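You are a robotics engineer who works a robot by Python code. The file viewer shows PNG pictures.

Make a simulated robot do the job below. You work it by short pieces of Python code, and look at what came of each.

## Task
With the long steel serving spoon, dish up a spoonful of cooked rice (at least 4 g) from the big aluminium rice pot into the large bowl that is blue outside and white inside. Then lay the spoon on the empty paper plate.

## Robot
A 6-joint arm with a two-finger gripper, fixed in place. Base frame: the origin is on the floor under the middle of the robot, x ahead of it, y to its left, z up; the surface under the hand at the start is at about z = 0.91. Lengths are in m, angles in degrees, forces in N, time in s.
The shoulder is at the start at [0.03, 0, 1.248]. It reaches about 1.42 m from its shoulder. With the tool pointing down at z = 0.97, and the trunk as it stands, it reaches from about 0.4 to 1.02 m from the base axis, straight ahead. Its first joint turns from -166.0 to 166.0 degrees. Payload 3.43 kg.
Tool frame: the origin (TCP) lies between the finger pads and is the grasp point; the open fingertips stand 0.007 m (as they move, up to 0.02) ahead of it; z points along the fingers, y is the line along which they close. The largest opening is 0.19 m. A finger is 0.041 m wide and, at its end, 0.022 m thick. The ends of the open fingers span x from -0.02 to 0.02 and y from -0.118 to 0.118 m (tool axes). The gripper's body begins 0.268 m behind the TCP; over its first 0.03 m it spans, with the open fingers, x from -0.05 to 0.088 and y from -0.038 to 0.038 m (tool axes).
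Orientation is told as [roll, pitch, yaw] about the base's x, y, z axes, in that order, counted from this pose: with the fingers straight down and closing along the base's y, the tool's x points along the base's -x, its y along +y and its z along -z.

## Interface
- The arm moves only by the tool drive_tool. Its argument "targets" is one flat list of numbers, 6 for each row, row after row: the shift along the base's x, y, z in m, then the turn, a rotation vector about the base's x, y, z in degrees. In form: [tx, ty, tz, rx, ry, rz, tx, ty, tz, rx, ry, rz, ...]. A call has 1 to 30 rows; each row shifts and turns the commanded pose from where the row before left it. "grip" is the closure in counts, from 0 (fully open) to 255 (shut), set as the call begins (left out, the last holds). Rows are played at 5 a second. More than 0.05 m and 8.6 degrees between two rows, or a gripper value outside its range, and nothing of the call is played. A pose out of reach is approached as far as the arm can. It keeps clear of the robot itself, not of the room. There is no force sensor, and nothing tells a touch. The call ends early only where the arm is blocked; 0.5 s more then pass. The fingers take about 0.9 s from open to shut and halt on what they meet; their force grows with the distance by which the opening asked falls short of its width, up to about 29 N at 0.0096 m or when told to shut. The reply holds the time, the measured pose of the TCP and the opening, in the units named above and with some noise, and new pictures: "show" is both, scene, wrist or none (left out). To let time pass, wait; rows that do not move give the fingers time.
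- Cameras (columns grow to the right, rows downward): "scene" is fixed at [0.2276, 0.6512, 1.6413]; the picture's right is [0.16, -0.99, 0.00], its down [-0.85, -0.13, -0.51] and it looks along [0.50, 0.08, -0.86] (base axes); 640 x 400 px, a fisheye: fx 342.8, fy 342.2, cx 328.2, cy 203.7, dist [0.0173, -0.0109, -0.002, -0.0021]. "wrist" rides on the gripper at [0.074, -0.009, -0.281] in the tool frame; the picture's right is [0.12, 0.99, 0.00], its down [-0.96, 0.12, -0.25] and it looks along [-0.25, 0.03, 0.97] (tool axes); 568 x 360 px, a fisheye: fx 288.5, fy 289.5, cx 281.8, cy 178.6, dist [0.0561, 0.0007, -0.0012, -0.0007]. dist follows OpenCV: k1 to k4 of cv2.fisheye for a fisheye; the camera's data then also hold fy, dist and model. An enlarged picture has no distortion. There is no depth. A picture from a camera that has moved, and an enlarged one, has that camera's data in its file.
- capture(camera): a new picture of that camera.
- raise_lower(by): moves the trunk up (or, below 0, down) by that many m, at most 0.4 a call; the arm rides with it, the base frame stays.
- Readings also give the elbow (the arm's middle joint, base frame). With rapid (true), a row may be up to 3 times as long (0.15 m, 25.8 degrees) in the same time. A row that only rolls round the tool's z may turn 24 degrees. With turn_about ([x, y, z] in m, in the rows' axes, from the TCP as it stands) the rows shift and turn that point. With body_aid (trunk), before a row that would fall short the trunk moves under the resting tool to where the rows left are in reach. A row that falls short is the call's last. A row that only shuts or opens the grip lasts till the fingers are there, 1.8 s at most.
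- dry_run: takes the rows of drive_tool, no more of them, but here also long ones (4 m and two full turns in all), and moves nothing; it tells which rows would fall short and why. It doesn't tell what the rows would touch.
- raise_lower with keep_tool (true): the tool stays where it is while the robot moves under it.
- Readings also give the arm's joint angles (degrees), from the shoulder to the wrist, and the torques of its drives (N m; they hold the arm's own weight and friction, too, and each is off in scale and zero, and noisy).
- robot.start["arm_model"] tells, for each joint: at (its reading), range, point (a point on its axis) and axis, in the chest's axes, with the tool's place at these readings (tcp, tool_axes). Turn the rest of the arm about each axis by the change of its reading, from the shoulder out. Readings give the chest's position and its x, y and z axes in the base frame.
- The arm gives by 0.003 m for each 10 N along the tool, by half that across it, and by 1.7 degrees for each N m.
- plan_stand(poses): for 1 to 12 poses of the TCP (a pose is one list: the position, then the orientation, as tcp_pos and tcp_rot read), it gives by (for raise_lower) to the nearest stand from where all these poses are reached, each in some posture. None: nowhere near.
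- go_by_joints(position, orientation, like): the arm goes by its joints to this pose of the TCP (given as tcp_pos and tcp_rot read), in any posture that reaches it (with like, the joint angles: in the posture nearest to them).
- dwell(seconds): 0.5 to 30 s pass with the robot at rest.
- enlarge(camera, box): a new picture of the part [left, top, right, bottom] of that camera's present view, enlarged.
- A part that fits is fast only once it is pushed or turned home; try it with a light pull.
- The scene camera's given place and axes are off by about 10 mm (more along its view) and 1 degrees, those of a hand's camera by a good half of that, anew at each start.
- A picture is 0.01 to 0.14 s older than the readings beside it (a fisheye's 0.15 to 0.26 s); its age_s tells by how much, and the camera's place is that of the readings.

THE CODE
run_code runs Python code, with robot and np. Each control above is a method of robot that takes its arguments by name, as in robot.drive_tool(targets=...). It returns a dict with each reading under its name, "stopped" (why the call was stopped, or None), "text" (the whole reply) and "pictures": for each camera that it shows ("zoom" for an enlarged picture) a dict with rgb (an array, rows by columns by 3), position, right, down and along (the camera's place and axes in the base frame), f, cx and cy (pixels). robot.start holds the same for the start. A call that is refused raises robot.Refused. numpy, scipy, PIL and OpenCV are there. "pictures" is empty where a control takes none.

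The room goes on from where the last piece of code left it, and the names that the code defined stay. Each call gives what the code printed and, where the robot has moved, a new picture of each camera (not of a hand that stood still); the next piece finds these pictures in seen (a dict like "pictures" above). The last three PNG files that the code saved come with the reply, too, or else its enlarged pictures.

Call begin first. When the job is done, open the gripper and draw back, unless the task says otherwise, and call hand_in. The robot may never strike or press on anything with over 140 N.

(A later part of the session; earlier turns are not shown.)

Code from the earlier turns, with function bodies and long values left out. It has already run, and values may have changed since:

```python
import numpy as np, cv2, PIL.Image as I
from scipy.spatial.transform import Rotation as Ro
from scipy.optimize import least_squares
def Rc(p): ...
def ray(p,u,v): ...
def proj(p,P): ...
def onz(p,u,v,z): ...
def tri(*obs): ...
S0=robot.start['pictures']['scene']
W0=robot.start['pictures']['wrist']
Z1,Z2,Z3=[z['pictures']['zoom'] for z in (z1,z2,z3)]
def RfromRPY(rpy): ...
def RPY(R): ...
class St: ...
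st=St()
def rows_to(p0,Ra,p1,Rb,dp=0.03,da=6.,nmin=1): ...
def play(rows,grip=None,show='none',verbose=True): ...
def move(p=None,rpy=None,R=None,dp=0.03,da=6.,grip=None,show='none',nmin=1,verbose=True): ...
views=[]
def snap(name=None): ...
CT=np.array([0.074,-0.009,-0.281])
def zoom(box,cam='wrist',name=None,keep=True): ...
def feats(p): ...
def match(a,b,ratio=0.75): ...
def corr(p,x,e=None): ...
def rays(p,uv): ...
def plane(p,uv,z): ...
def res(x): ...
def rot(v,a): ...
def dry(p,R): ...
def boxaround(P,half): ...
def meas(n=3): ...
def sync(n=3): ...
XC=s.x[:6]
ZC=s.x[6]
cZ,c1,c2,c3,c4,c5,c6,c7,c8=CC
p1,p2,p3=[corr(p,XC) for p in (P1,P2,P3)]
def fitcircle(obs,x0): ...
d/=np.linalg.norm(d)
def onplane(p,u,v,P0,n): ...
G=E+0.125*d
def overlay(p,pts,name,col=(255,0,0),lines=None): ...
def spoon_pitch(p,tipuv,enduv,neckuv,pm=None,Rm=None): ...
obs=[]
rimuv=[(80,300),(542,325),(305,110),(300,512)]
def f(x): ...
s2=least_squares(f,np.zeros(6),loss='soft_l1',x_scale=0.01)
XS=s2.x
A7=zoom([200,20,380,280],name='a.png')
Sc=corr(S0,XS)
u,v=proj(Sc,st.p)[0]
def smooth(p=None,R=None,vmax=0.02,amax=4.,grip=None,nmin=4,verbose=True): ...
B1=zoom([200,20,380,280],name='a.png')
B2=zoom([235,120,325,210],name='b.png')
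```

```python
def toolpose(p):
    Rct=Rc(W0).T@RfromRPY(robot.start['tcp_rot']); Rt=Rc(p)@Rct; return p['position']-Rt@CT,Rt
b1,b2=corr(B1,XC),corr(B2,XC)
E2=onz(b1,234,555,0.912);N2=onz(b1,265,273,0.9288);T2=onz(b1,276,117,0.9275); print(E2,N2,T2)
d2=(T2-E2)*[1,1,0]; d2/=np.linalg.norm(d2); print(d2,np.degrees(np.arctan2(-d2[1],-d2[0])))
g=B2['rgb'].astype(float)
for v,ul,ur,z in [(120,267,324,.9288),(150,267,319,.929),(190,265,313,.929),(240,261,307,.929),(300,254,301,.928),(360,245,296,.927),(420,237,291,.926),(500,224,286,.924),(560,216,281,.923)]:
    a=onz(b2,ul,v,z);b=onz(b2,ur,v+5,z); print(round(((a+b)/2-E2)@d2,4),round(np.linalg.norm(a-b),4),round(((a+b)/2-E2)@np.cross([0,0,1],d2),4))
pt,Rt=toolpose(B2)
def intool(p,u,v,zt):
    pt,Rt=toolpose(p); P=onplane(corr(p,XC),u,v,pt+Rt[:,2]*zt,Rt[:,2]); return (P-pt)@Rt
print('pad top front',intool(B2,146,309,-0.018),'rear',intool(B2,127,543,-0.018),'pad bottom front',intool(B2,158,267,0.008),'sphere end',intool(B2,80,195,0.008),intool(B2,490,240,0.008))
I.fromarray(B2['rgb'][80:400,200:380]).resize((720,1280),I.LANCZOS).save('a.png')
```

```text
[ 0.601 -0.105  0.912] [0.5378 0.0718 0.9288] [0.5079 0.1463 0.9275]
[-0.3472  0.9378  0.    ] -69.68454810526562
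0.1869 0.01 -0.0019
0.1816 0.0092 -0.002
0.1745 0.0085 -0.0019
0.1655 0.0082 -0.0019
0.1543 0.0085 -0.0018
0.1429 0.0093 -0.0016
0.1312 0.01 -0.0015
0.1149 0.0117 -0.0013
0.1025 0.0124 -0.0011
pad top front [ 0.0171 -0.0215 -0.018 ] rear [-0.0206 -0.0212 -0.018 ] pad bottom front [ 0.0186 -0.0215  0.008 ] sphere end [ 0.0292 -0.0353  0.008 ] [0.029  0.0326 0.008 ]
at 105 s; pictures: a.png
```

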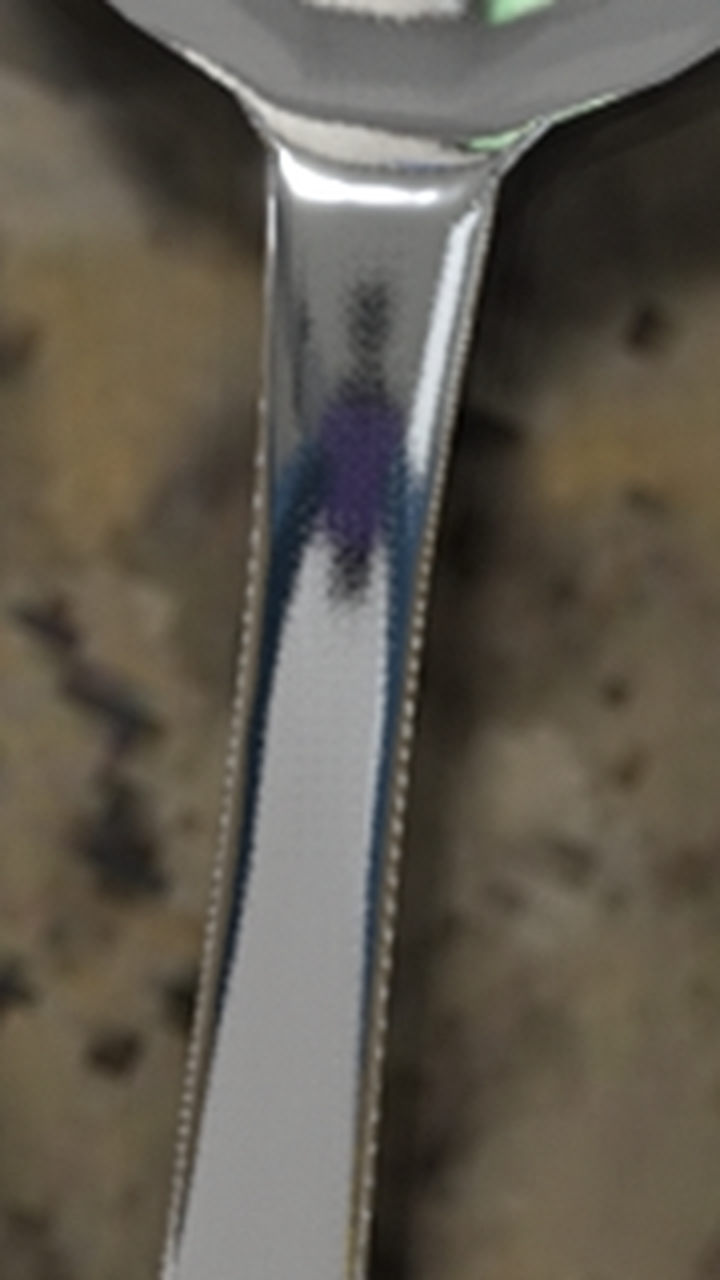

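```python
n2=np.cross([0,0,1],d2); G2=E2+0.162*d2-0.0018*n2; G2[2]=0.9305; print(G2)
sync(2)
Rg2=RfromRPY([0,0,-69.7])
smooth([G2[0],G2[1],0.945],R=Rg2,vmax=0.01); sync(2)
smooth(G2,R=Rg2,vmax=0.005); pm,Rm=meas(3); print(pm-G2,(pm-G2)@d2,(pm-G2)@n2)
play([[0]*6]*2,grip=230)
B3=zoom([235,120,325,210],name='a.png')
```

```text
[0.5464 0.0475 0.9305]
sync [0.553  0.0311 0.9601] [ -0.1   0.1 -70.3]
cmd [0.5464 0.0475 0.945 ] [  0.    0.  -69.7] meas [0.5466, 0.049, 0.9442] [-0.3, 0.0, -69.8] open 0.0374 q [-5.4, 27.2, 0.0, 128.2, -0.2, 24.7, 75.4]
sync [0.5466 0.0488 0.9443] [ -0.3   0.  -69.8]
cmd [0.5464 0.0475 0.9305] [  0.    0.  -69.7] meas [0.5453, 0.0472, 0.9322] [0.2, 0.1, -69.8] open 0.0374 q [-5.1, 28.3, 0.0, 129.2, 0.1, 22.3, 74.8]
[-0.0009 -0.0002  0.0017] 0.0001246152498972172 0.0009489270867389409
cmd [0.5464 0.0475 0.9305] [  0.    0.  -69.7] meas [0.5452, 0.0471, 0.9323] [0.0, 0.0, -69.3] open 0.0186 q [-5.1, 28.2, 0.0, 129.2, 0.1, 22.4, 74.3]
at 112 s; pictures: scene, wrist, a.png
```

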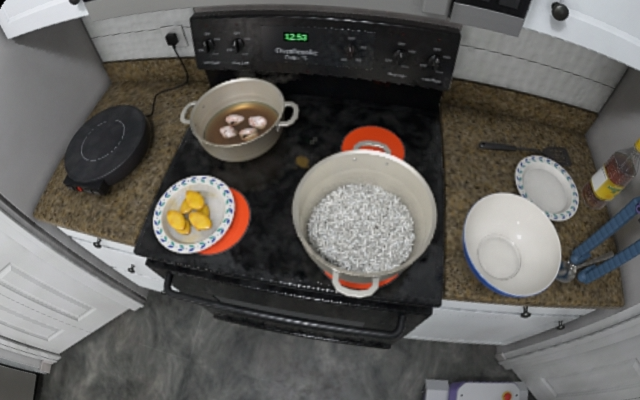

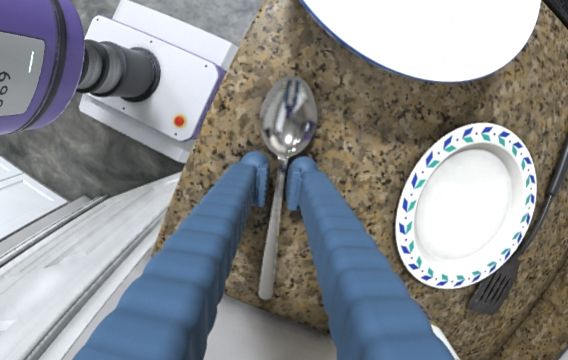

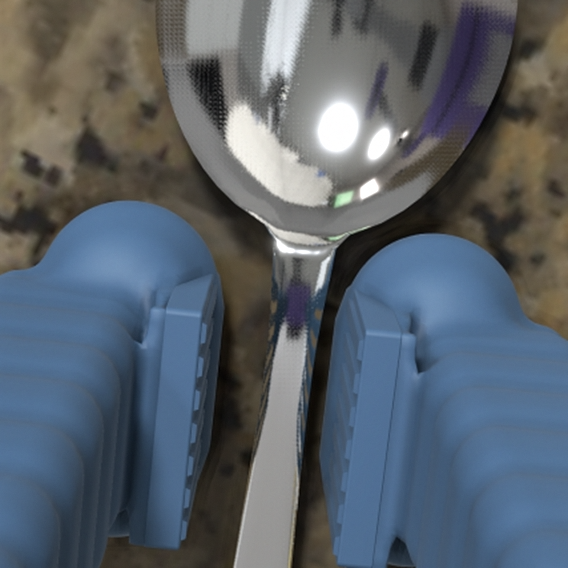

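```python
smooth(st.p-0.0022*n2+[0,0,-0.0018]); print(meas(2)[0])
play([[0]*6]*4,grip=255); pg,Rgm=meas(3); print(pg,RPY(Rgm),st.last['opening'])
B4=zoom([200,60,380,310],name='a.png')
smooth(st.p+[0,0,0.05]-0.005*d2,vmax=0.012); robot.dwell(seconds=1)
B5=zoom([200,60,380,310],name='b.png')
B6=zoom([235,130,325,220],name='c.png')
```

```text
cmd [0.5485 0.0483 0.9287] [  0.    0.  -69.7] meas [0.5489, 0.0474, 0.9299] [0.0, 0.0, -69.3] open 0.0186 q [-5.2, 28.6, 0.0, 128.8, 0.1, 22.4, 74.4]
[0.5487 0.0474 0.9299]
cmd [0.5485 0.0483 0.9287] [  0.    0.  -69.7] meas [0.5482, 0.0485, 0.9309] [0.0, 0.0, -69.3] open 0.0064 q [-5.3, 28.6, 0.0, 128.8, 0.0, 22.5, 74.6]
[0.5483 0.0484 0.9309] [  0.    0.  -69.3] 0.0064
cmd [0.5502 0.0436 0.9787] [  0.    0.  -69.7] meas [0.5485, 0.0422, 0.9799] [0.0, 0.0, -69.3] open 0.0 q [-4.7, 23.9, 0.0, 127.1, 0.1, 28.9, 73.9]
at 120 s; pictures: scene, wrist, a.png, b.png, c.png
```

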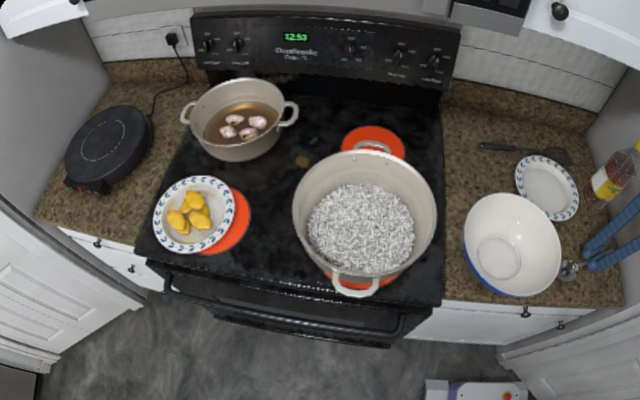

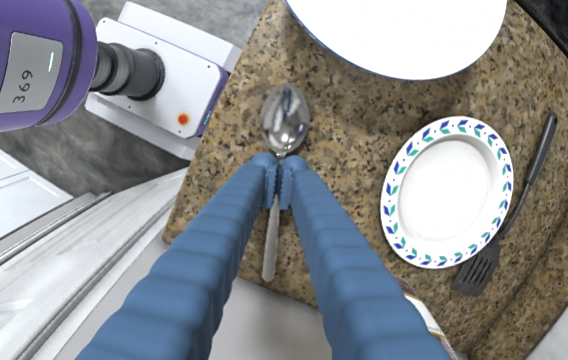

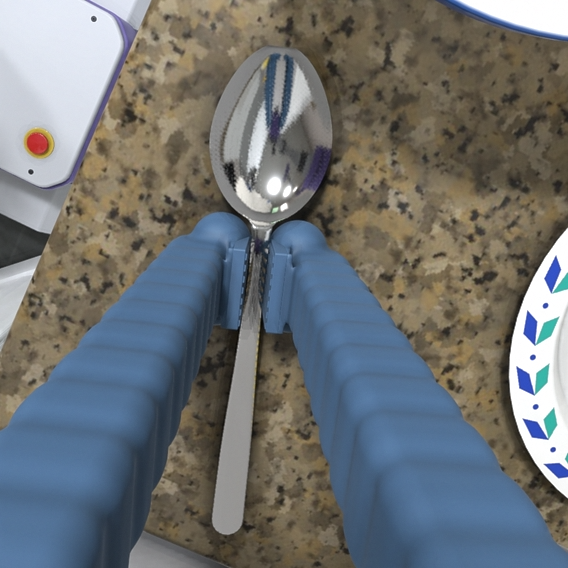

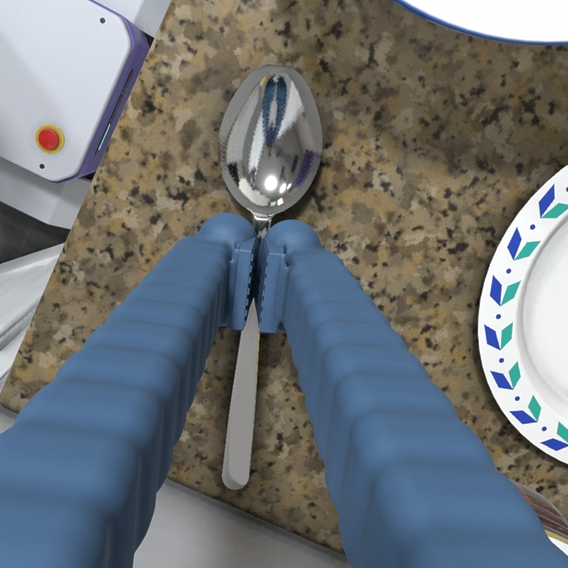

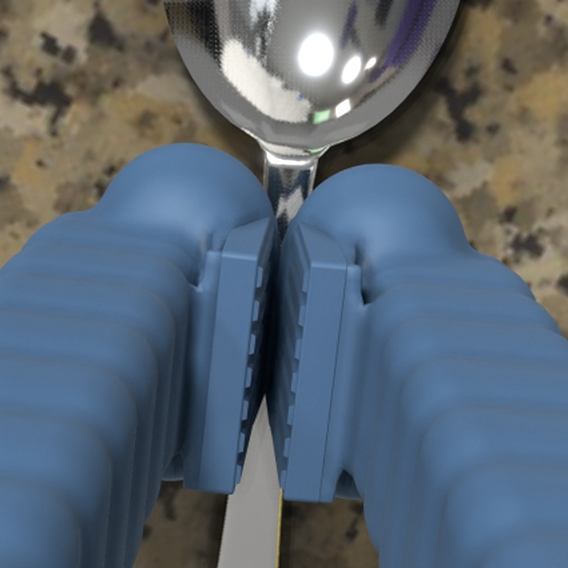

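```python
I.fromarray(B4['rgb'][190:360,200:320]).resize((840,1190),I.LANCZOS).save('a.png')
b5=corr(B5,XC)
print(onz(b5,234,489,0.912),onz(b5,262,218,0.9288),onz(b5,272,66,0.9275))
print(E2,N2,T2)
play([[0]*6]*3,grip=190)
smooth(st.p+[0,0,0.06],vmax=0.02); robot.dwell(seconds=0.5)
u,v=proj(Sc,[0.555,0.02,0.92])[0]
H2=zoom([int(u-40),int(v-25),int(u+35),int(v+25)],cam='scene',name='b.png',keep=False)
B7=zoom([200,60,380,310],name='c.png')
h2=corr(H2,XS)
print(proj(h2,np.array([E2,N2,T2])))
```

```text
[ 0.6096 -0.1096  0.912 ] [0.5422 0.0637 0.9288] [0.5101 0.1386 0.9275]
[ 0.601 -0.105  0.912] [0.5378 0.0718 0.9288] [0.5079 0.1463 0.9275]
cmd [0.5502 0.0436 0.9787] [  0.    0.  -69.7] meas [0.5506, 0.0439, 0.981] [-0.1, 0.0, -69.3] open 0.0481 q [-4.7, 23.9, 0.0, 126.9, 0.1, 29.1, 73.9]
cmd [0.5502 0.0436 1.0387] [  0.    0.  -69.7] meas [0.5502, 0.0423, 1.0384] [0.0, 0.0, -69.3] open 0.0481 q [-4.7, 18.8, 0.0, 124.3, 0.1, 36.8, 73.9]
[[523.7139 261.5246]
 [213.6198 317.7934]
 [ 65.1186 354.345 ]]
at 123 s; pictures: scene, wrist, a.png, b.png, c.png
```

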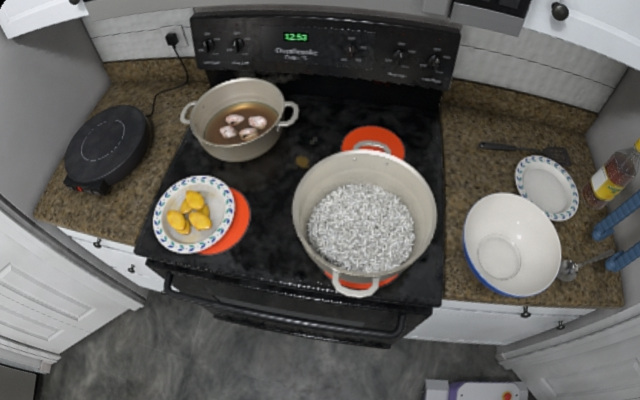

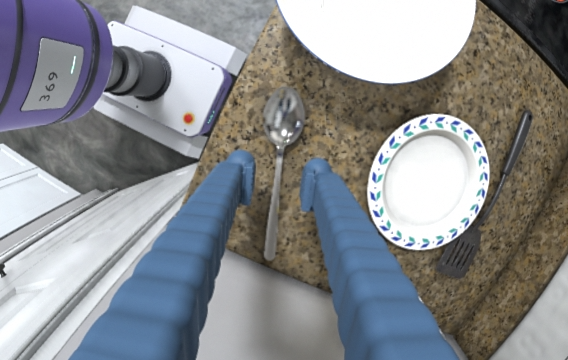

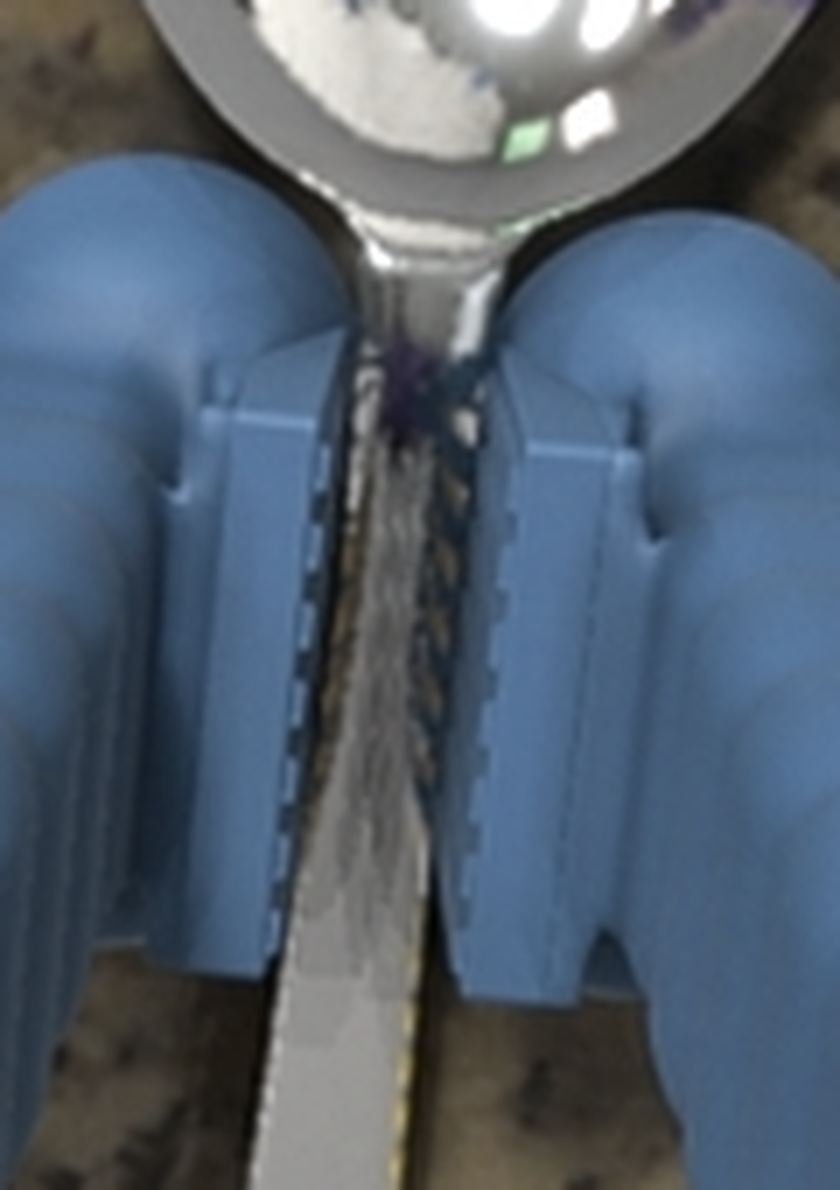

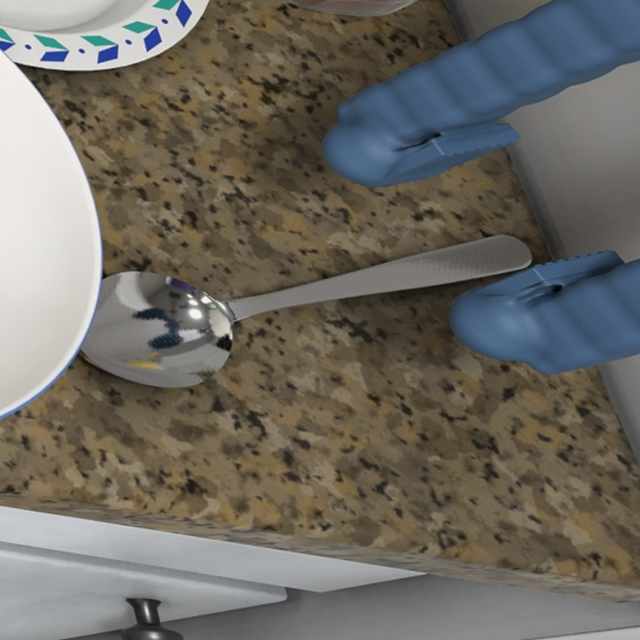

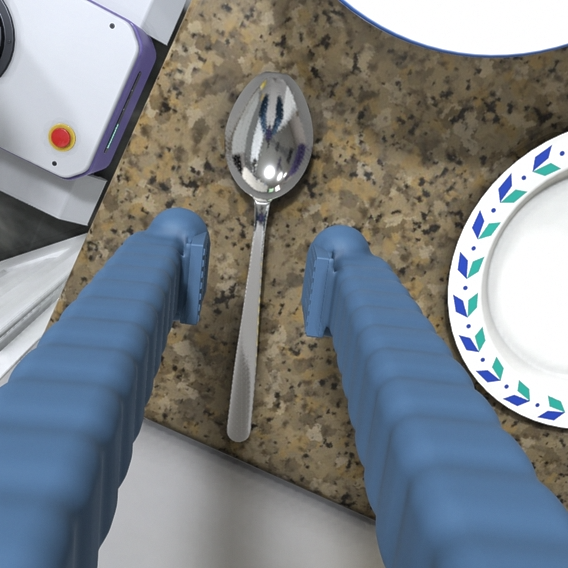

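```python
def locate(p,tip,neck,end):
    q=corr(p,XC); E_=onz(q,*end,0.912);N_=onz(q,*neck,0.9288);T_=onz(q,*tip,0.9275)
    d_=(N_-E_)*[1,1,0]; d_/=np.linalg.norm(d_); print(E_,N_,T_,d_,np.degrees(np.arctan2(-d_[1],-d_[0])),np.linalg.norm((N_-E_)[:2])); return E_,N_,T_,d_
E3,N3,T3,d3=locate(B7,(273,73),(262,202),(238,442))
b7=corr(B7,XC)
print('neck tri',tri((b7,262,202),(h2,233,311)),'end tri',tri((b7,238,442),(h2,531,253)))
# fingertip sphere in tool frame from scene + wrist
pt,Rt=toolpose(B7)
for a,b in (((181,230),(358,152)),((339,246),(487,320))):
    P,e=tri((b7,*a),(h2,*b)); print('sphere',(P-pt)@Rt,e)
for a,b in (((203,247),(440,146)),((320,258),(533,267))):
    P,e=tri((b7,*a),(h2,*b)); print('pad top front',(P-pt)@Rt,e)
def goto(p,R=None,vmax=0.01,tol=0.0007,it=3):
    R=st.R if R is None else R; p=np.array(p,float)
    smooth(p,R,vmax=vmax,verbose=False)
    for _ in range(it):
        pm,Rm=meas(2)
        if np.linalg.norm(pm-p)<tol: break
        st.p=pm; smooth(p,R,vmax=vmax,nmin=2,verbose=False)
    pm,Rm=meas(2); st.p=p.copy() if np.linalg.norm(pm-p)<0.002 else pm
    return pm,Rm
G3=N3-0.0245*d3; Rg3=RfromRPY([0,0,np.degrees(np.arctan2(-d3[1],-d3[0]))])
sync(2)
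print(goto([G3[0],G3[1],0.96],Rg3)[0])
play([[0]*6]*2,grip=222,verbose=False)
for z in (0.946,0.942,0.939,0.936,0.933,0.930):
    pm,_=goto([G3[0],G3[1],z],Rg3,tol=0.001,it=1)
    r=play([[0]*6]*3,grip=250,verbose=False); pm2,_=meas(1)
    print(z,pm,pm2,r['opening'],st.last['opening'])
    if z in (0.942,0.930): zoom([235,130,325,220],name='a.png' if z>0.94 else 'b.png')
    play([[0]*6]*2,grip=222,verbose=False)
B8=zoom([200,60,380,310],name='c.png')
```

```text
[ 0.6107 -0.11    0.912 ] [0.543  0.0634 0.9288] [0.5125 0.1386 0.9275] [-0.3637  0.9315  0.    ] -68.6706903138045 0.18620064175726986
neck tri (array([0.5424, 0.0634, 0.9307]), array([0.0005, 0.0005])) end tri (array([ 0.6099, -0.113 ,  0.9084]), array([0.0019, 0.0019]))
sphere [ 0.0392 -0.001  -0.0302] [0.0364 0.0364]
sphere [ 0.0261 -0.0022 -0.0103] [0.0378 0.0378]
pad top front [ 0.0309  0.0001 -0.0462] [0.0254 0.0254]
pad top front [ 0.0211 -0.0007 -0.0308] [0.0258 0.0258]
sync [0.5504 0.0423 1.0379] [ -0.1   0.  -69.3]
[0.5515 0.0401 0.9608]
0.946 [0.5515 0.0397 0.9452] [0.5516 0.0387 0.9474] 0.0012 0.0012
0.942 [0.5521 0.0399 0.9423] [0.5518 0.0398 0.9427] 0.0071 0.0071
0.939 [0.552  0.0403 0.9381] [0.5517 0.0402 0.9381] 0.0084 0.0084
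0.936 [0.5521 0.0402 0.9351] [0.5519 0.0401 0.9351] 0.0088 0.0088
0.933 [0.5532 0.0409 0.9329] [0.553  0.0408 0.9329] 0.008 0.008
0.93 [0.5531 0.0397 0.9296] [0.5529 0.0399 0.9304] 0.0062 0.0062
at 171 s; pictures: scene, wrist, a.png, b.png, c.png
```

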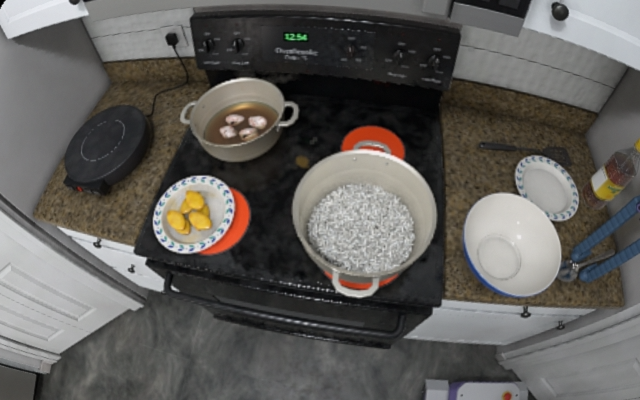

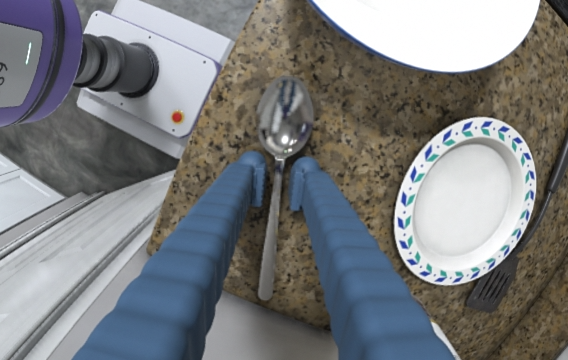

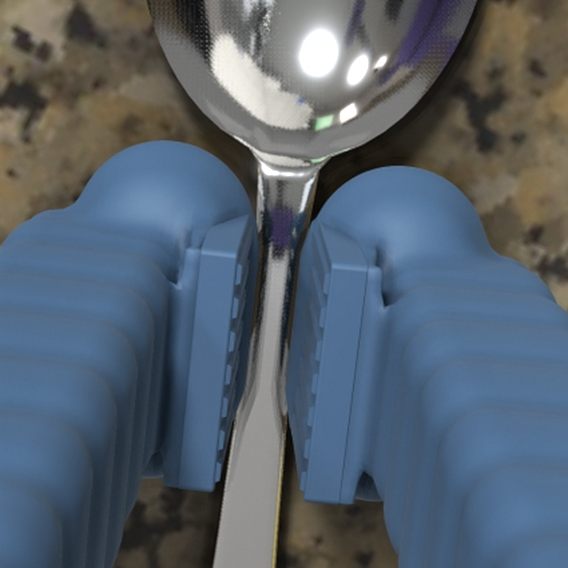

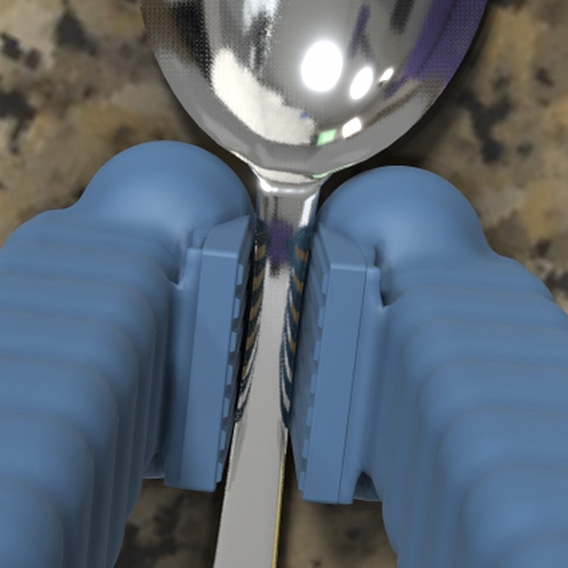

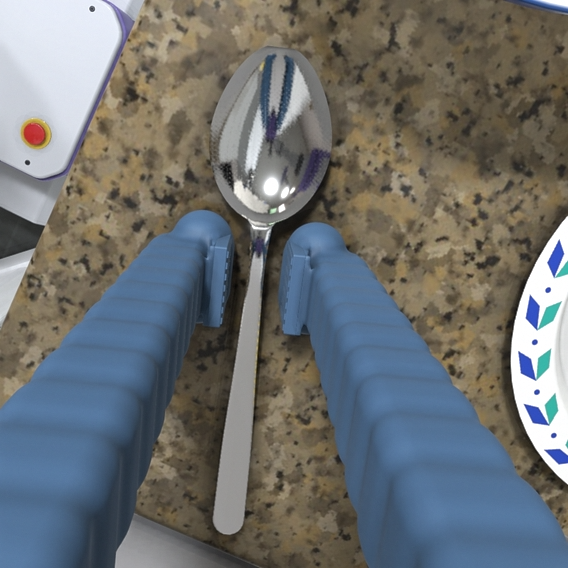

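```python
E4,N4,T4,d4=locate(B8,(281,47),(260,226),(228,534))
G4=N4-0.0245*d4; Rg4=RfromRPY([0,0,np.degrees(np.arctan2(-d4[1],-d4[0]))])
pm,_=goto([G4[0],G4[1],0.9348],Rg4,tol=0.0008,it=2); print(pm,G4)
play([[0]*6]*3,grip=245); play([[0]*6]*3,grip=255); pg,Rgm=meas(3); print(pg,st.last['opening'])
ims=[zoom([200,60,380,310])]
for k in range(3):
    smooth(st.p+[0,0,0.004],vmax=0.002); r=robot.dwell(seconds=0.7); print(r['opening'])
    ims.append(zoom([200,60,380,310]))
    if r['opening']<0.005: break
I.fromarray(np.hstack([p['rgb'][:,170:370] for p in ims])).resize((400*len(ims),1136),I.LANCZOS).save('a.png')
```

```text
[ 0.6113 -0.1108  0.912 ] [0.5425 0.0624 0.9288] [0.5136 0.1389 0.9275] [-0.3688  0.9295  0.    ] -68.35630725037656 0.18639290684703155
[0.5513 0.0399 0.935 ] [0.5516 0.0397 0.9288]
cmd [0.5516 0.0397 0.9348] [  0.    0.  -68.4] meas [0.5516, 0.0396, 0.9347] [0.4, -0.5, -68.7] open 0.0083 q [-4.6, 28.1, 0.0, 128.8, -0.9, 22.5, 74.1]
cmd [0.5516 0.0397 0.9348] [  0.    0.  -68.4] meas [0.5516, 0.0396, 0.9347] [0.4, -0.5, -68.7] open 0.0083 q [-4.6, 28.1, 0.0, 128.8, -0.9, 22.5, 74.1]
[0.5516 0.0395 0.9347] 0.0083
cmd [0.5516 0.0397 0.9388] [  0.    0.  -68.4] meas [0.5496, 0.0405, 0.9373] [0.4, -0.3, -68.6] open 0.0083 q [-4.6, 27.8, 0.0, 128.8, -0.5, 22.9, 73.8]
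0.0083
cmd [0.5516 0.0397 0.9428] [  0.    0.  -68.4] meas [0.5506, 0.0406, 0.941] [0.4, -0.3, -68.7] open 0.0083 q [-4.5, 27.4, 0.0, 128.6, -0.4, 23.5, 73.6]
0.0083
cmd [0.5516 0.0397 0.9468] [  0.    0.  -68.4] meas [0.5517, 0.0389, 0.946] [0.4, -0.2, -68.7] open 0.0083 q [-4.4, 27.0, 0.0, 128.4, -0.1, 24.1, 73.2]
0.0083
at 186 s; pictures: scene, wrist, a.png
```

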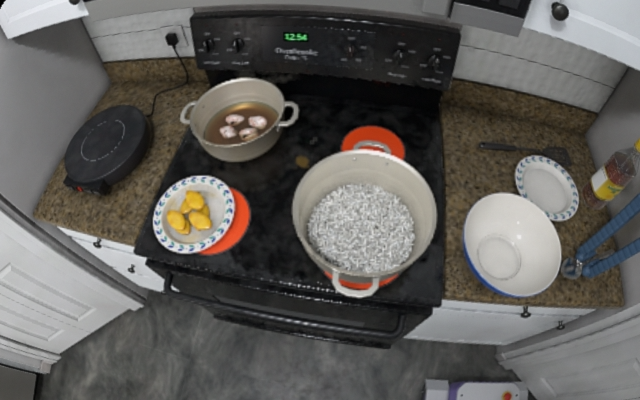

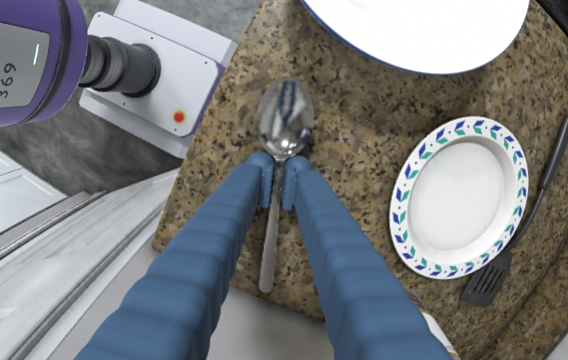

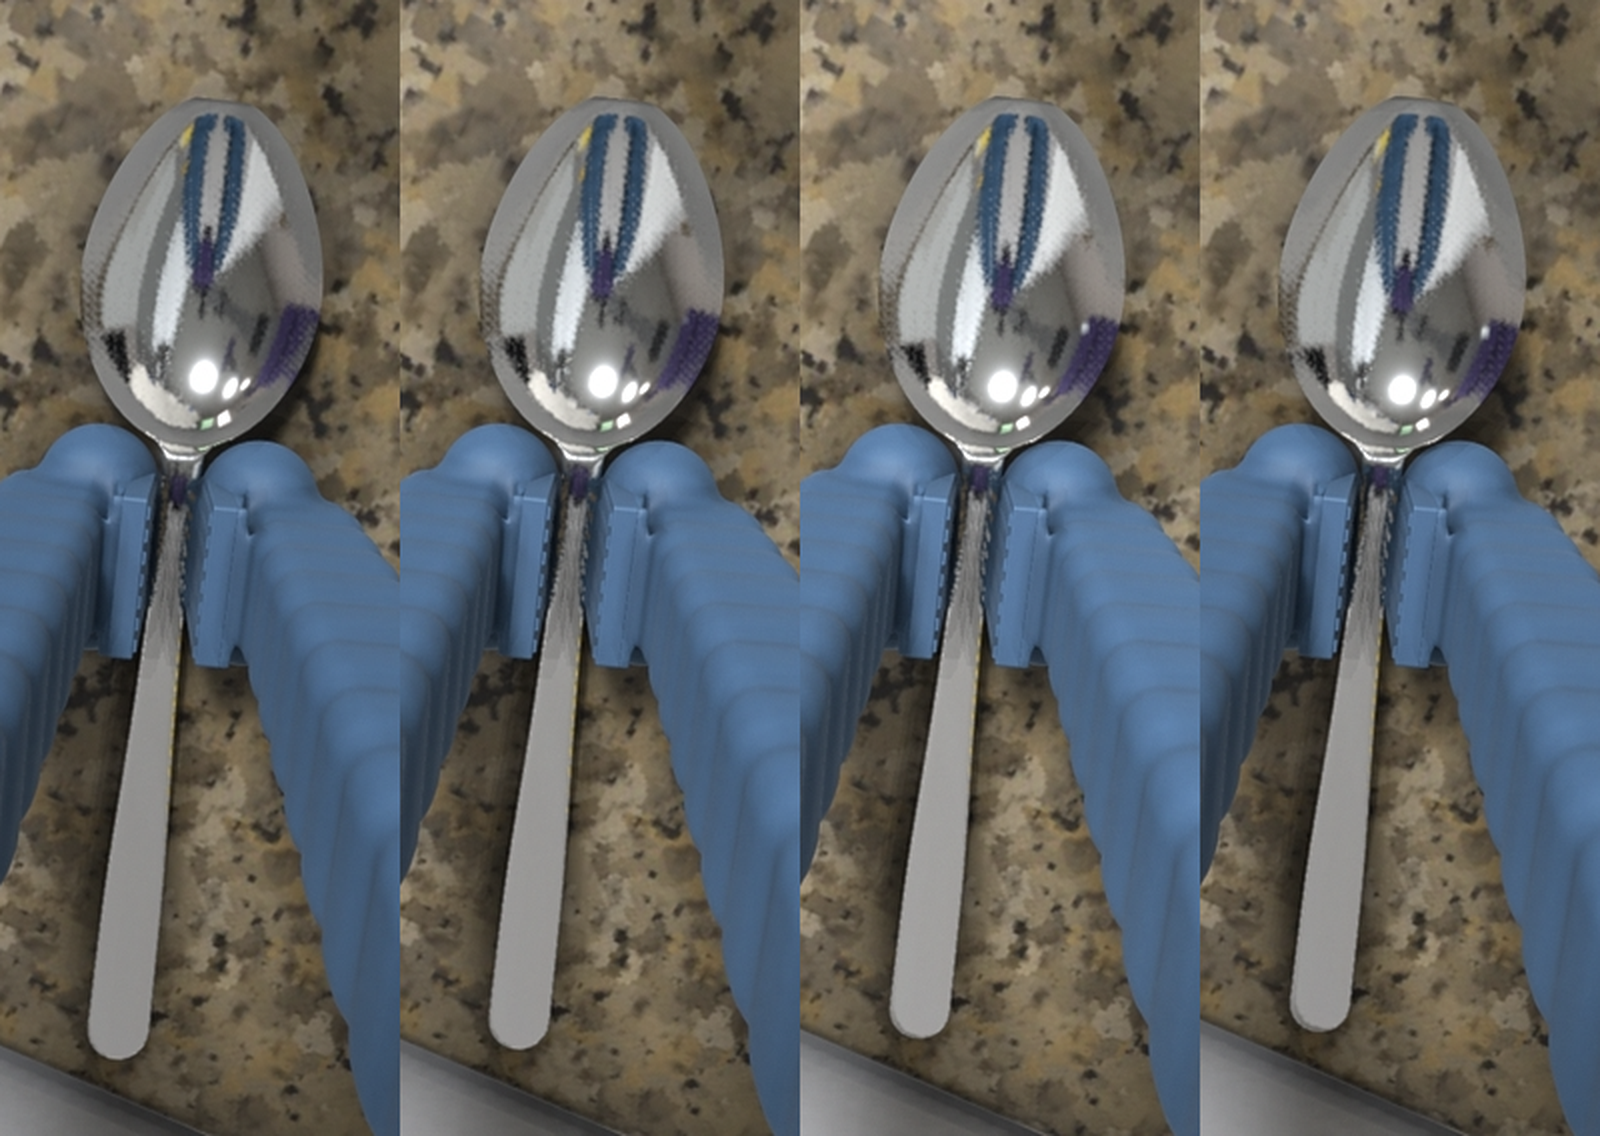

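```python
ims=[ims[-1]]
for k in range(2):
    smooth(st.p+[0,0,0.005],vmax=0.002); r=robot.dwell(seconds=0.7); print(r['opening'])
    ims.append(zoom([200,60,380,310]))
    if r['opening']<0.005: break
if r['opening']>0.005:
    j=[]
    for k in range(3): j+=[[0,0,0.006,0,0,0],[0,0,-0.006,0,0,0]]
    for k in range(2): j+=[list(0.008*d4)+[0,0,0],list(-0.008*d4)+[0,0,0]]
    play(j); r=robot.dwell(seconds=2); print(r['opening'])
    ims.append(zoom([200,60,380,310]))
I.fromarray(np.hstack([p['rgb'][:,170:370] for p in ims])).resize((400*len(ims),1136),I.LANCZOS).save('a.png')
u,v=proj(Sc,[0.555,0.02,0.94])[0]
H3=zoom([int(u-40),int(v-25),int(u+35),int(v+25)],cam='scene',name='b.png',keep=False)
```

```text
cmd [0.5516 0.0397 0.9518] [  0.    0.  -68.4] meas [0.5508, 0.0398, 0.9508] [0.4, -0.2, -68.7] open 0.0083 q [-4.5, 26.5, 0.0, 128.3, -0.2, 24.7, 73.3]
0.0083
cmd [0.5516 0.0397 0.9568] [  0.    0.  -68.4] meas [0.5526, 0.04, 0.9565] [0.4, -0.2, -68.7] open 0.0083 q [-4.4, 26.0, 0.0, 128.1, -0.1, 25.5, 73.2]
0.0083
cmd [0.5516 0.0397 0.9568] [  0.    0.  -68.4] meas [0.5527, 0.0405, 0.9566] [0.4, -0.2, -68.7] open 0.0083 q [-4.4, 26.0, 0.0, 128.0, 0.0, 25.5, 73.1]
0.0083
at 194 s; pictures: scene, wrist, a.png, b.png
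```

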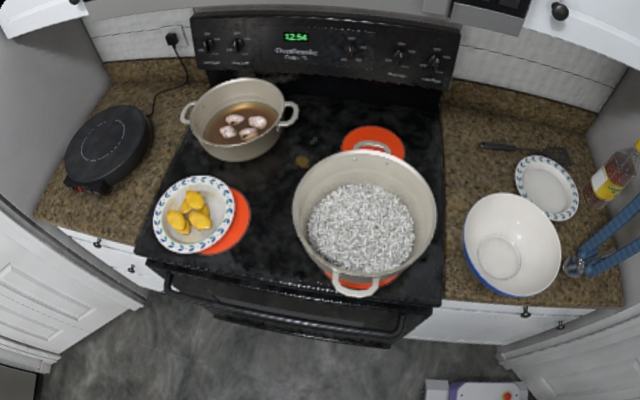

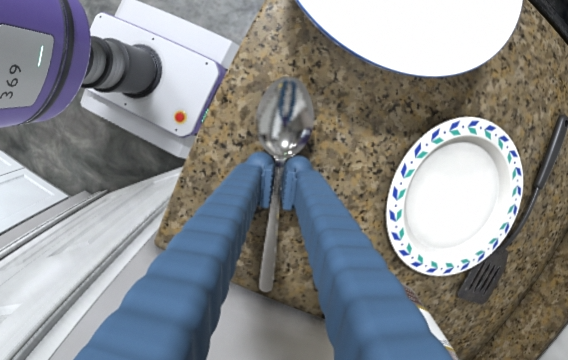

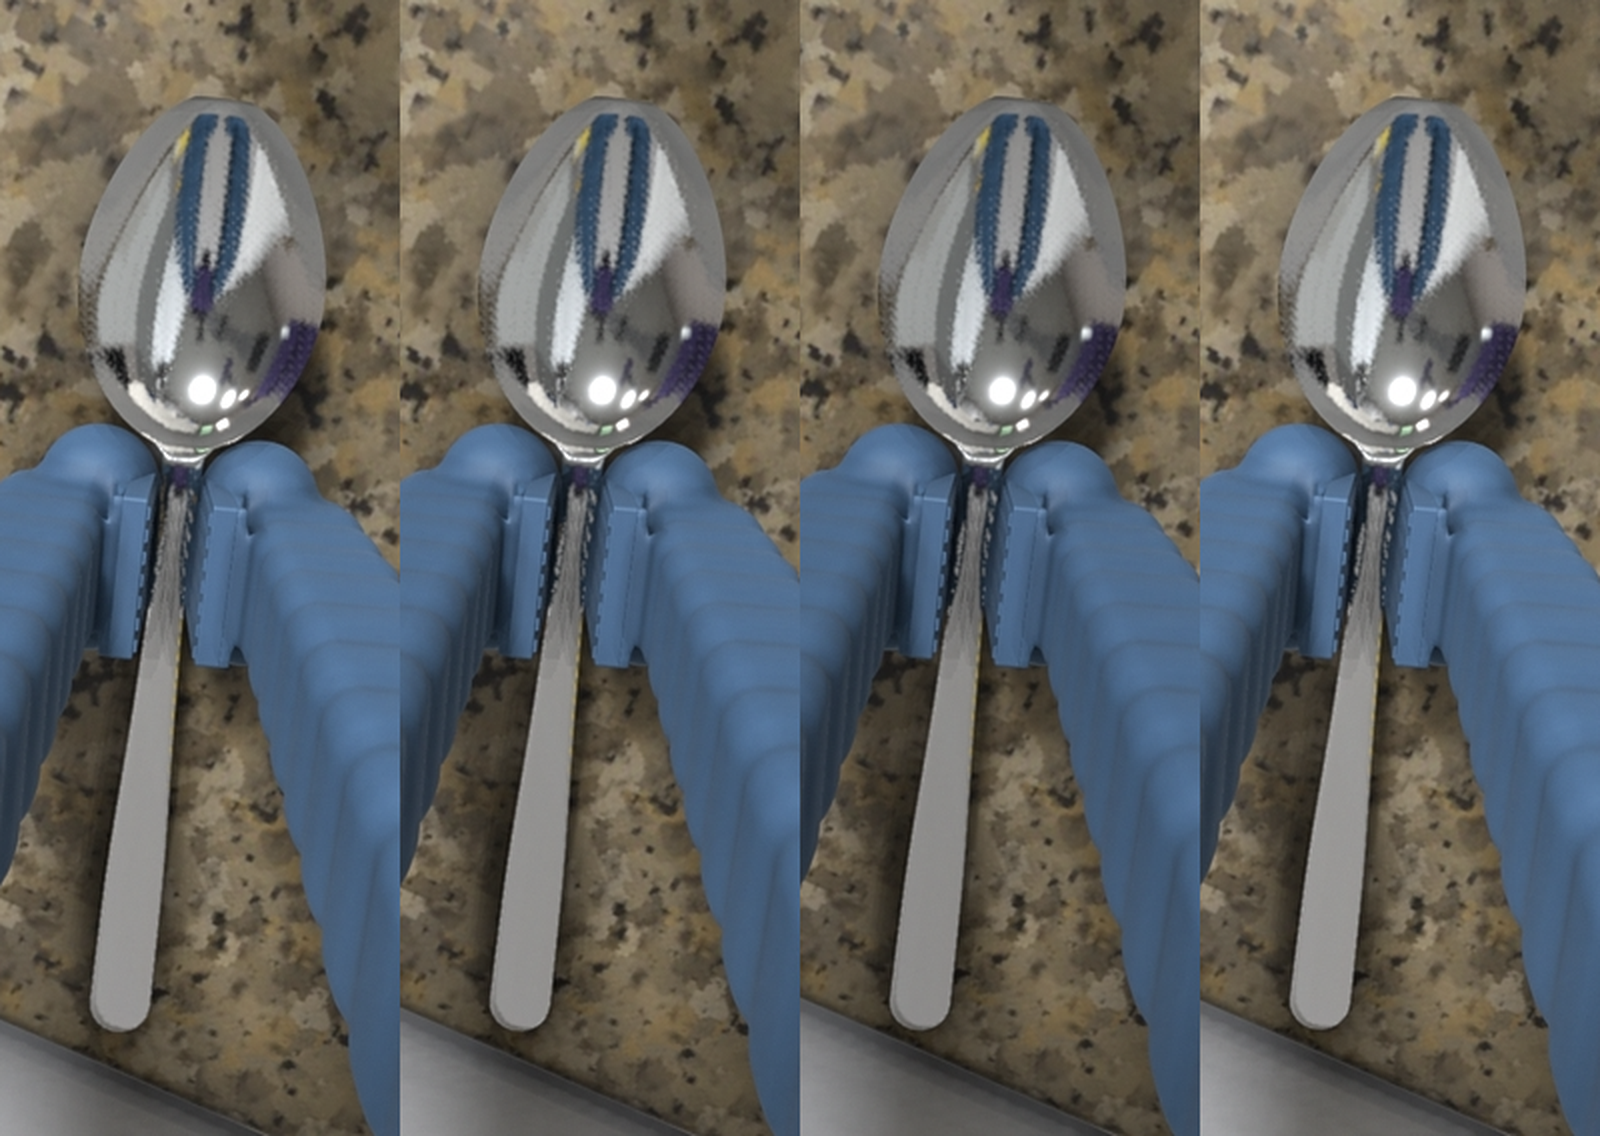

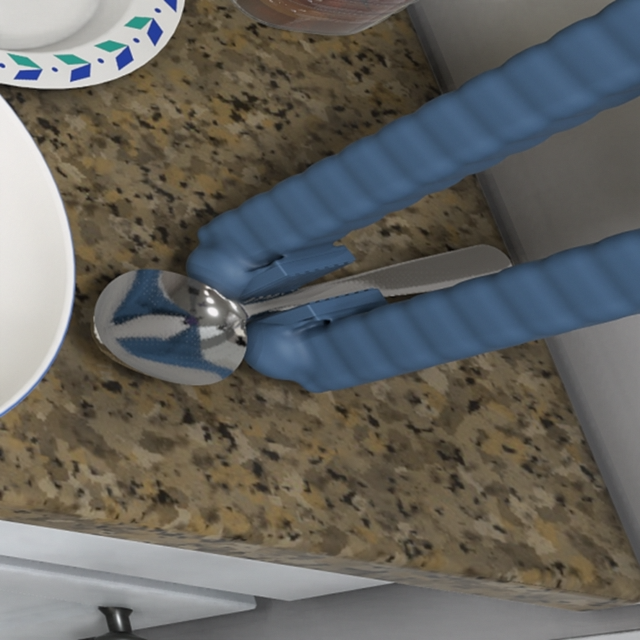

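```python
Href=ims[-1]
smooth(st.p+[0,0,0.16]+0.01*d4,vmax=0.015); print(st.last['opening'])
smooth([0.57,0.56,1.13],RfromRPY([0,0,-55]),vmax=0.027); robot.dwell(seconds=0.5)
K1=zoom([200,60,380,310],name='a.png')
u,v=proj(Sc,st.p)[0]
H4=zoom([int(u-70),int(v-50),int(u+75),int(v+55)],cam='scene',name='b.png',keep=False)
```

```text
cmd [0.5479 0.0489 1.1168] [  0.    0.  -68.4] meas [0.5469, 0.0491, 1.1152] [0.4, -0.3, -68.7] open 0.0083 q [-5.4, 12.8, 0.0, 120.2, -0.1, 46.5, 74.2]
0.0083
cmd [0.57 0.56 1.13] [  0.   0. -55.] meas [0.5701, 0.559, 1.1293] [0.2, 0.2, -55.3] open 0.0083 q [-46.0, 35.3, 0.0, 79.8, 0.1, 64.6, 101.1]
at 204 s; pictures: scene, wrist, a.png, b.png
```

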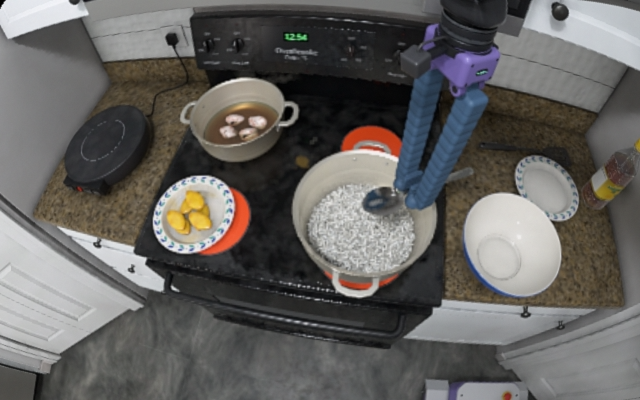

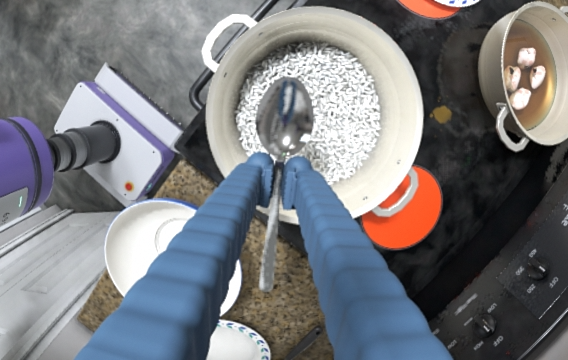

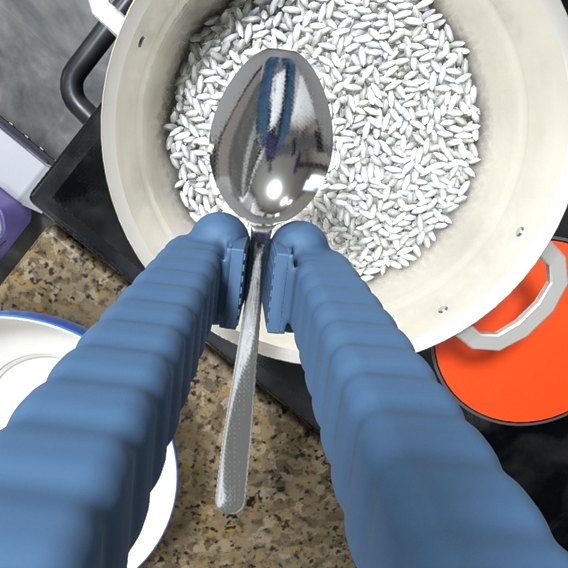

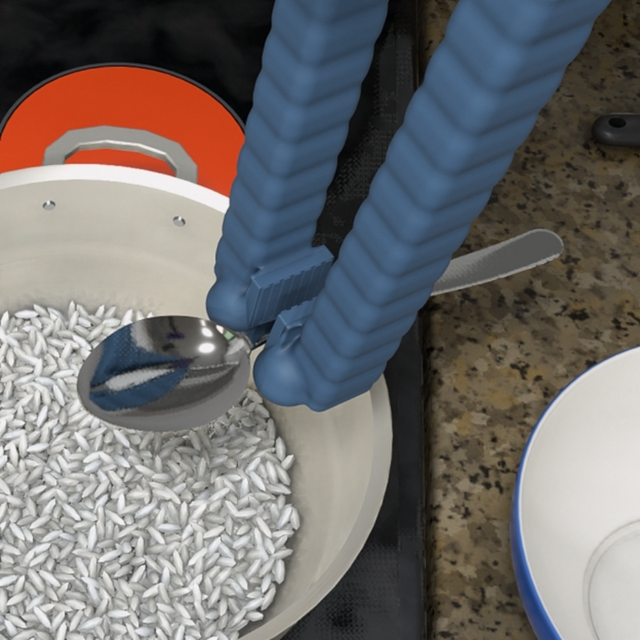

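```python
k1=corr(K1,XC);h4=corr(H4,XS); pt,Rt=toolpose(K1)
for nm,a,b in (('tip',(281,49),(78,388)),('neck',(260,228),(252,341)),('end',(230,514),(562,243))):
    P,e=tri((k1,*a),(h4,*b)); print(nm,(P-pt)@Rt,e)
print('rivet',tri((k1,520,232),(h4,50,205)),tri((k1,443,310),(h4,179,221)))
a,b=match(k1,p1); pts=[]
for other in (p1,p2,p3):
    a,b=match(k1,other); pts=[]
    for u,v in zip(a,b):
        P,e=tri((k1,*u),(other,*v))
        if e.max()<0.0015 and np.hypot(P[0]-0.568,P[1]-0.64)<0.11: pts.append(P)
    print(len(pts),np.percentile(np.array(pts)[:,2],[5,50,95]))
print([np.hypot(*(onz(k1,u,v,0.943)[:2]-[0.5685,0.64])).round(4) for u,v in [(164,140),(481,160),(370,279),(200,22),(465,50)]])
PC=np.array([0.5685,0.640]); TIP=np.array([0.1064,0,0.0025])
SPN=np.array([[0.1064,0,0.0025],[0.095,0,0.012],[0.08,0,0.02],[0.059,0,0.0238],[0.0246,0,0.008]]+[[x,0,0.009+0.025*(-x/0.1607)] for x in np.linspace(0,-0.1607,12)])
def pose(c,yaw,a,z,phi):
    R=RfromRPY([0,0,yaw]); dd=R[:,0]; R=rot(np.cross([0,0,1],dd),phi)@R
    tip=np.r_[c,z]+a*dd
    return tip-R@TIP,R
def potclear(p,R):
    P=SPN@R.T+p; r=np.hypot(*(P[:,:2]-PC).T); z=P[:,2]
    prof=np.array([(0.119+(zz-0.925)*0.21,zz) for zz in np.linspace(0.92,1.038,60)]+[(rr,1.038) for rr in np.linspace(0.141,0.15,5)])
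    D=np.hypot(r[:,None]-prof[:,0],z[:,None]-prof[:,1]).min(1)
    return round(D[:4].min(),3),round(D[4:].min(),3),round(z.min(),4)
YAW=-55
WP=[(0.0,1.02,45),(0.0,0.96,50),(0.012,0.945,50),(0.03,0.931,47),(0.06,0.930,43),(0.09,0.931,38),(0.106,0.935,31),(0.112,0.955,25),(0.116,0.985,18),(0.116,1.02,10),(0.11,1.07,2),(0.10,1.10,0)]
rows=[];p0,Ra=st.p,st.R
for w in WP:
    p,R=pose(PC,YAW,*w); print(w,p,potclear(p,R)); rows+=rows_to(p0,Ra,p,R,0.3,60); p0,Ra=p,R
BC=np.array([0.5506,0.3011])
for w in [(0.03,1.10,0),(0.03,1.02,20),(0.02,0.98,50),(0.01,0.98,70),(0.0,0.99,85)]:
    p,R=pose(BC,YAW,*w); cam=p+R@np.array([0.095,0,-0.281]); print(w,p,cam); rows+=rows_to(p0,Ra,p,R,0.5,60); p0,Ra=p,R
print(robot.dry_run(targets=[float(x) for r in rows for x in r])['text'],len(rows))
```

```text
tip [ 0.1055  0.0001 -0.0157] [0.0015 0.0015]
neck [ 0.0231 -0.0022  0.001 ] [0.0016 0.0016]
end [-0.1703  0.0005  0.0492] [0. 0.]
rivet (array([0.7032, 0.6766, 1.0152]), array([0.0007, 0.0007])) (array([0.7044, 0.6037, 1.0129]), array([0.0004, 0.0004]))
439 [0.9365 0.9592 1.0221]
134 [0.9347 0.9393 0.9447]
160 [0.9375 0.9415 0.9455]
[np.float64(0.1219), np.float64(0.1235), np.float64(0.1198), np.float64(0.1232), np.float64(0.1207)]
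(0.0, 1.02, 45) [0.6106 0.5798 1.097 ] (np.float64(0.092), np.float64(0.079), np.float64(1.02))
(0.0, 0.96, 50) [0.6066 0.5855 1.0431] (np.float64(0.083), np.float64(0.045), np.float64(0.96))
(0.012, 0.945, 50) [0.5997 0.5954 1.0281] (np.float64(0.091), np.float64(0.041), np.float64(0.945))
(0.03, 0.931, 47) [0.5919 0.6066 1.0105] (np.float64(0.089), np.float64(0.032), np.float64(0.931))
(0.06, 0.93, 43) [0.5777 0.6268 1.0044] (np.float64(0.059), np.float64(0.034), np.float64(0.93))
(0.09, 0.931, 38) [0.5641 0.6463 0.9985] (np.float64(0.03), np.float64(0.029), np.float64(0.9305))
(0.106, 0.935, 31) [0.5593 0.6532 0.9919] (np.float64(0.015), np.float64(0.008), np.float64(0.9327))
(0.112, 0.955, 25) [0.559  0.6536 1.0022] (np.float64(0.013), np.float64(0.001), np.float64(0.9503))
(0.116, 0.985, 18) [0.5596 0.6528 1.0203] (np.float64(0.015), np.float64(0.0), np.float64(0.9765))
(0.116, 1.02, 10) [0.5618 0.6495 1.0409] (np.float64(0.022), np.float64(0.004), np.float64(1.0073))
(0.11, 1.07, 2) [0.5663 0.6431 1.0762] (np.float64(0.045), np.float64(0.012), np.float64(1.0478))
(0.1, 1.1, 0) [0.5722 0.6348 1.1025] (np.float64(0.074), np.float64(0.033), np.float64(1.0685))
(0.03, 1.1, 0) [0.5944 0.2385 1.1025] [0.5399 0.3163 1.3835]
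(0.03, 1.02, 20) [0.5903 0.2445 1.0587] [0.4839 0.3963 1.2903]
(0.02, 0.98, 50) [0.5773 0.263  1.0631] [0.4188 0.4894 1.171 ]
(0.01, 0.98, 70) [0.5644 0.2814 1.0808] [0.3943 0.5243 1.0877]
(0.0, 0.99, 85) [0.5545 0.2955 1.0962] [0.3892 0.5316 1.0261]
every row is in reach 17
at 204 s; pictures: scene, wrist
```

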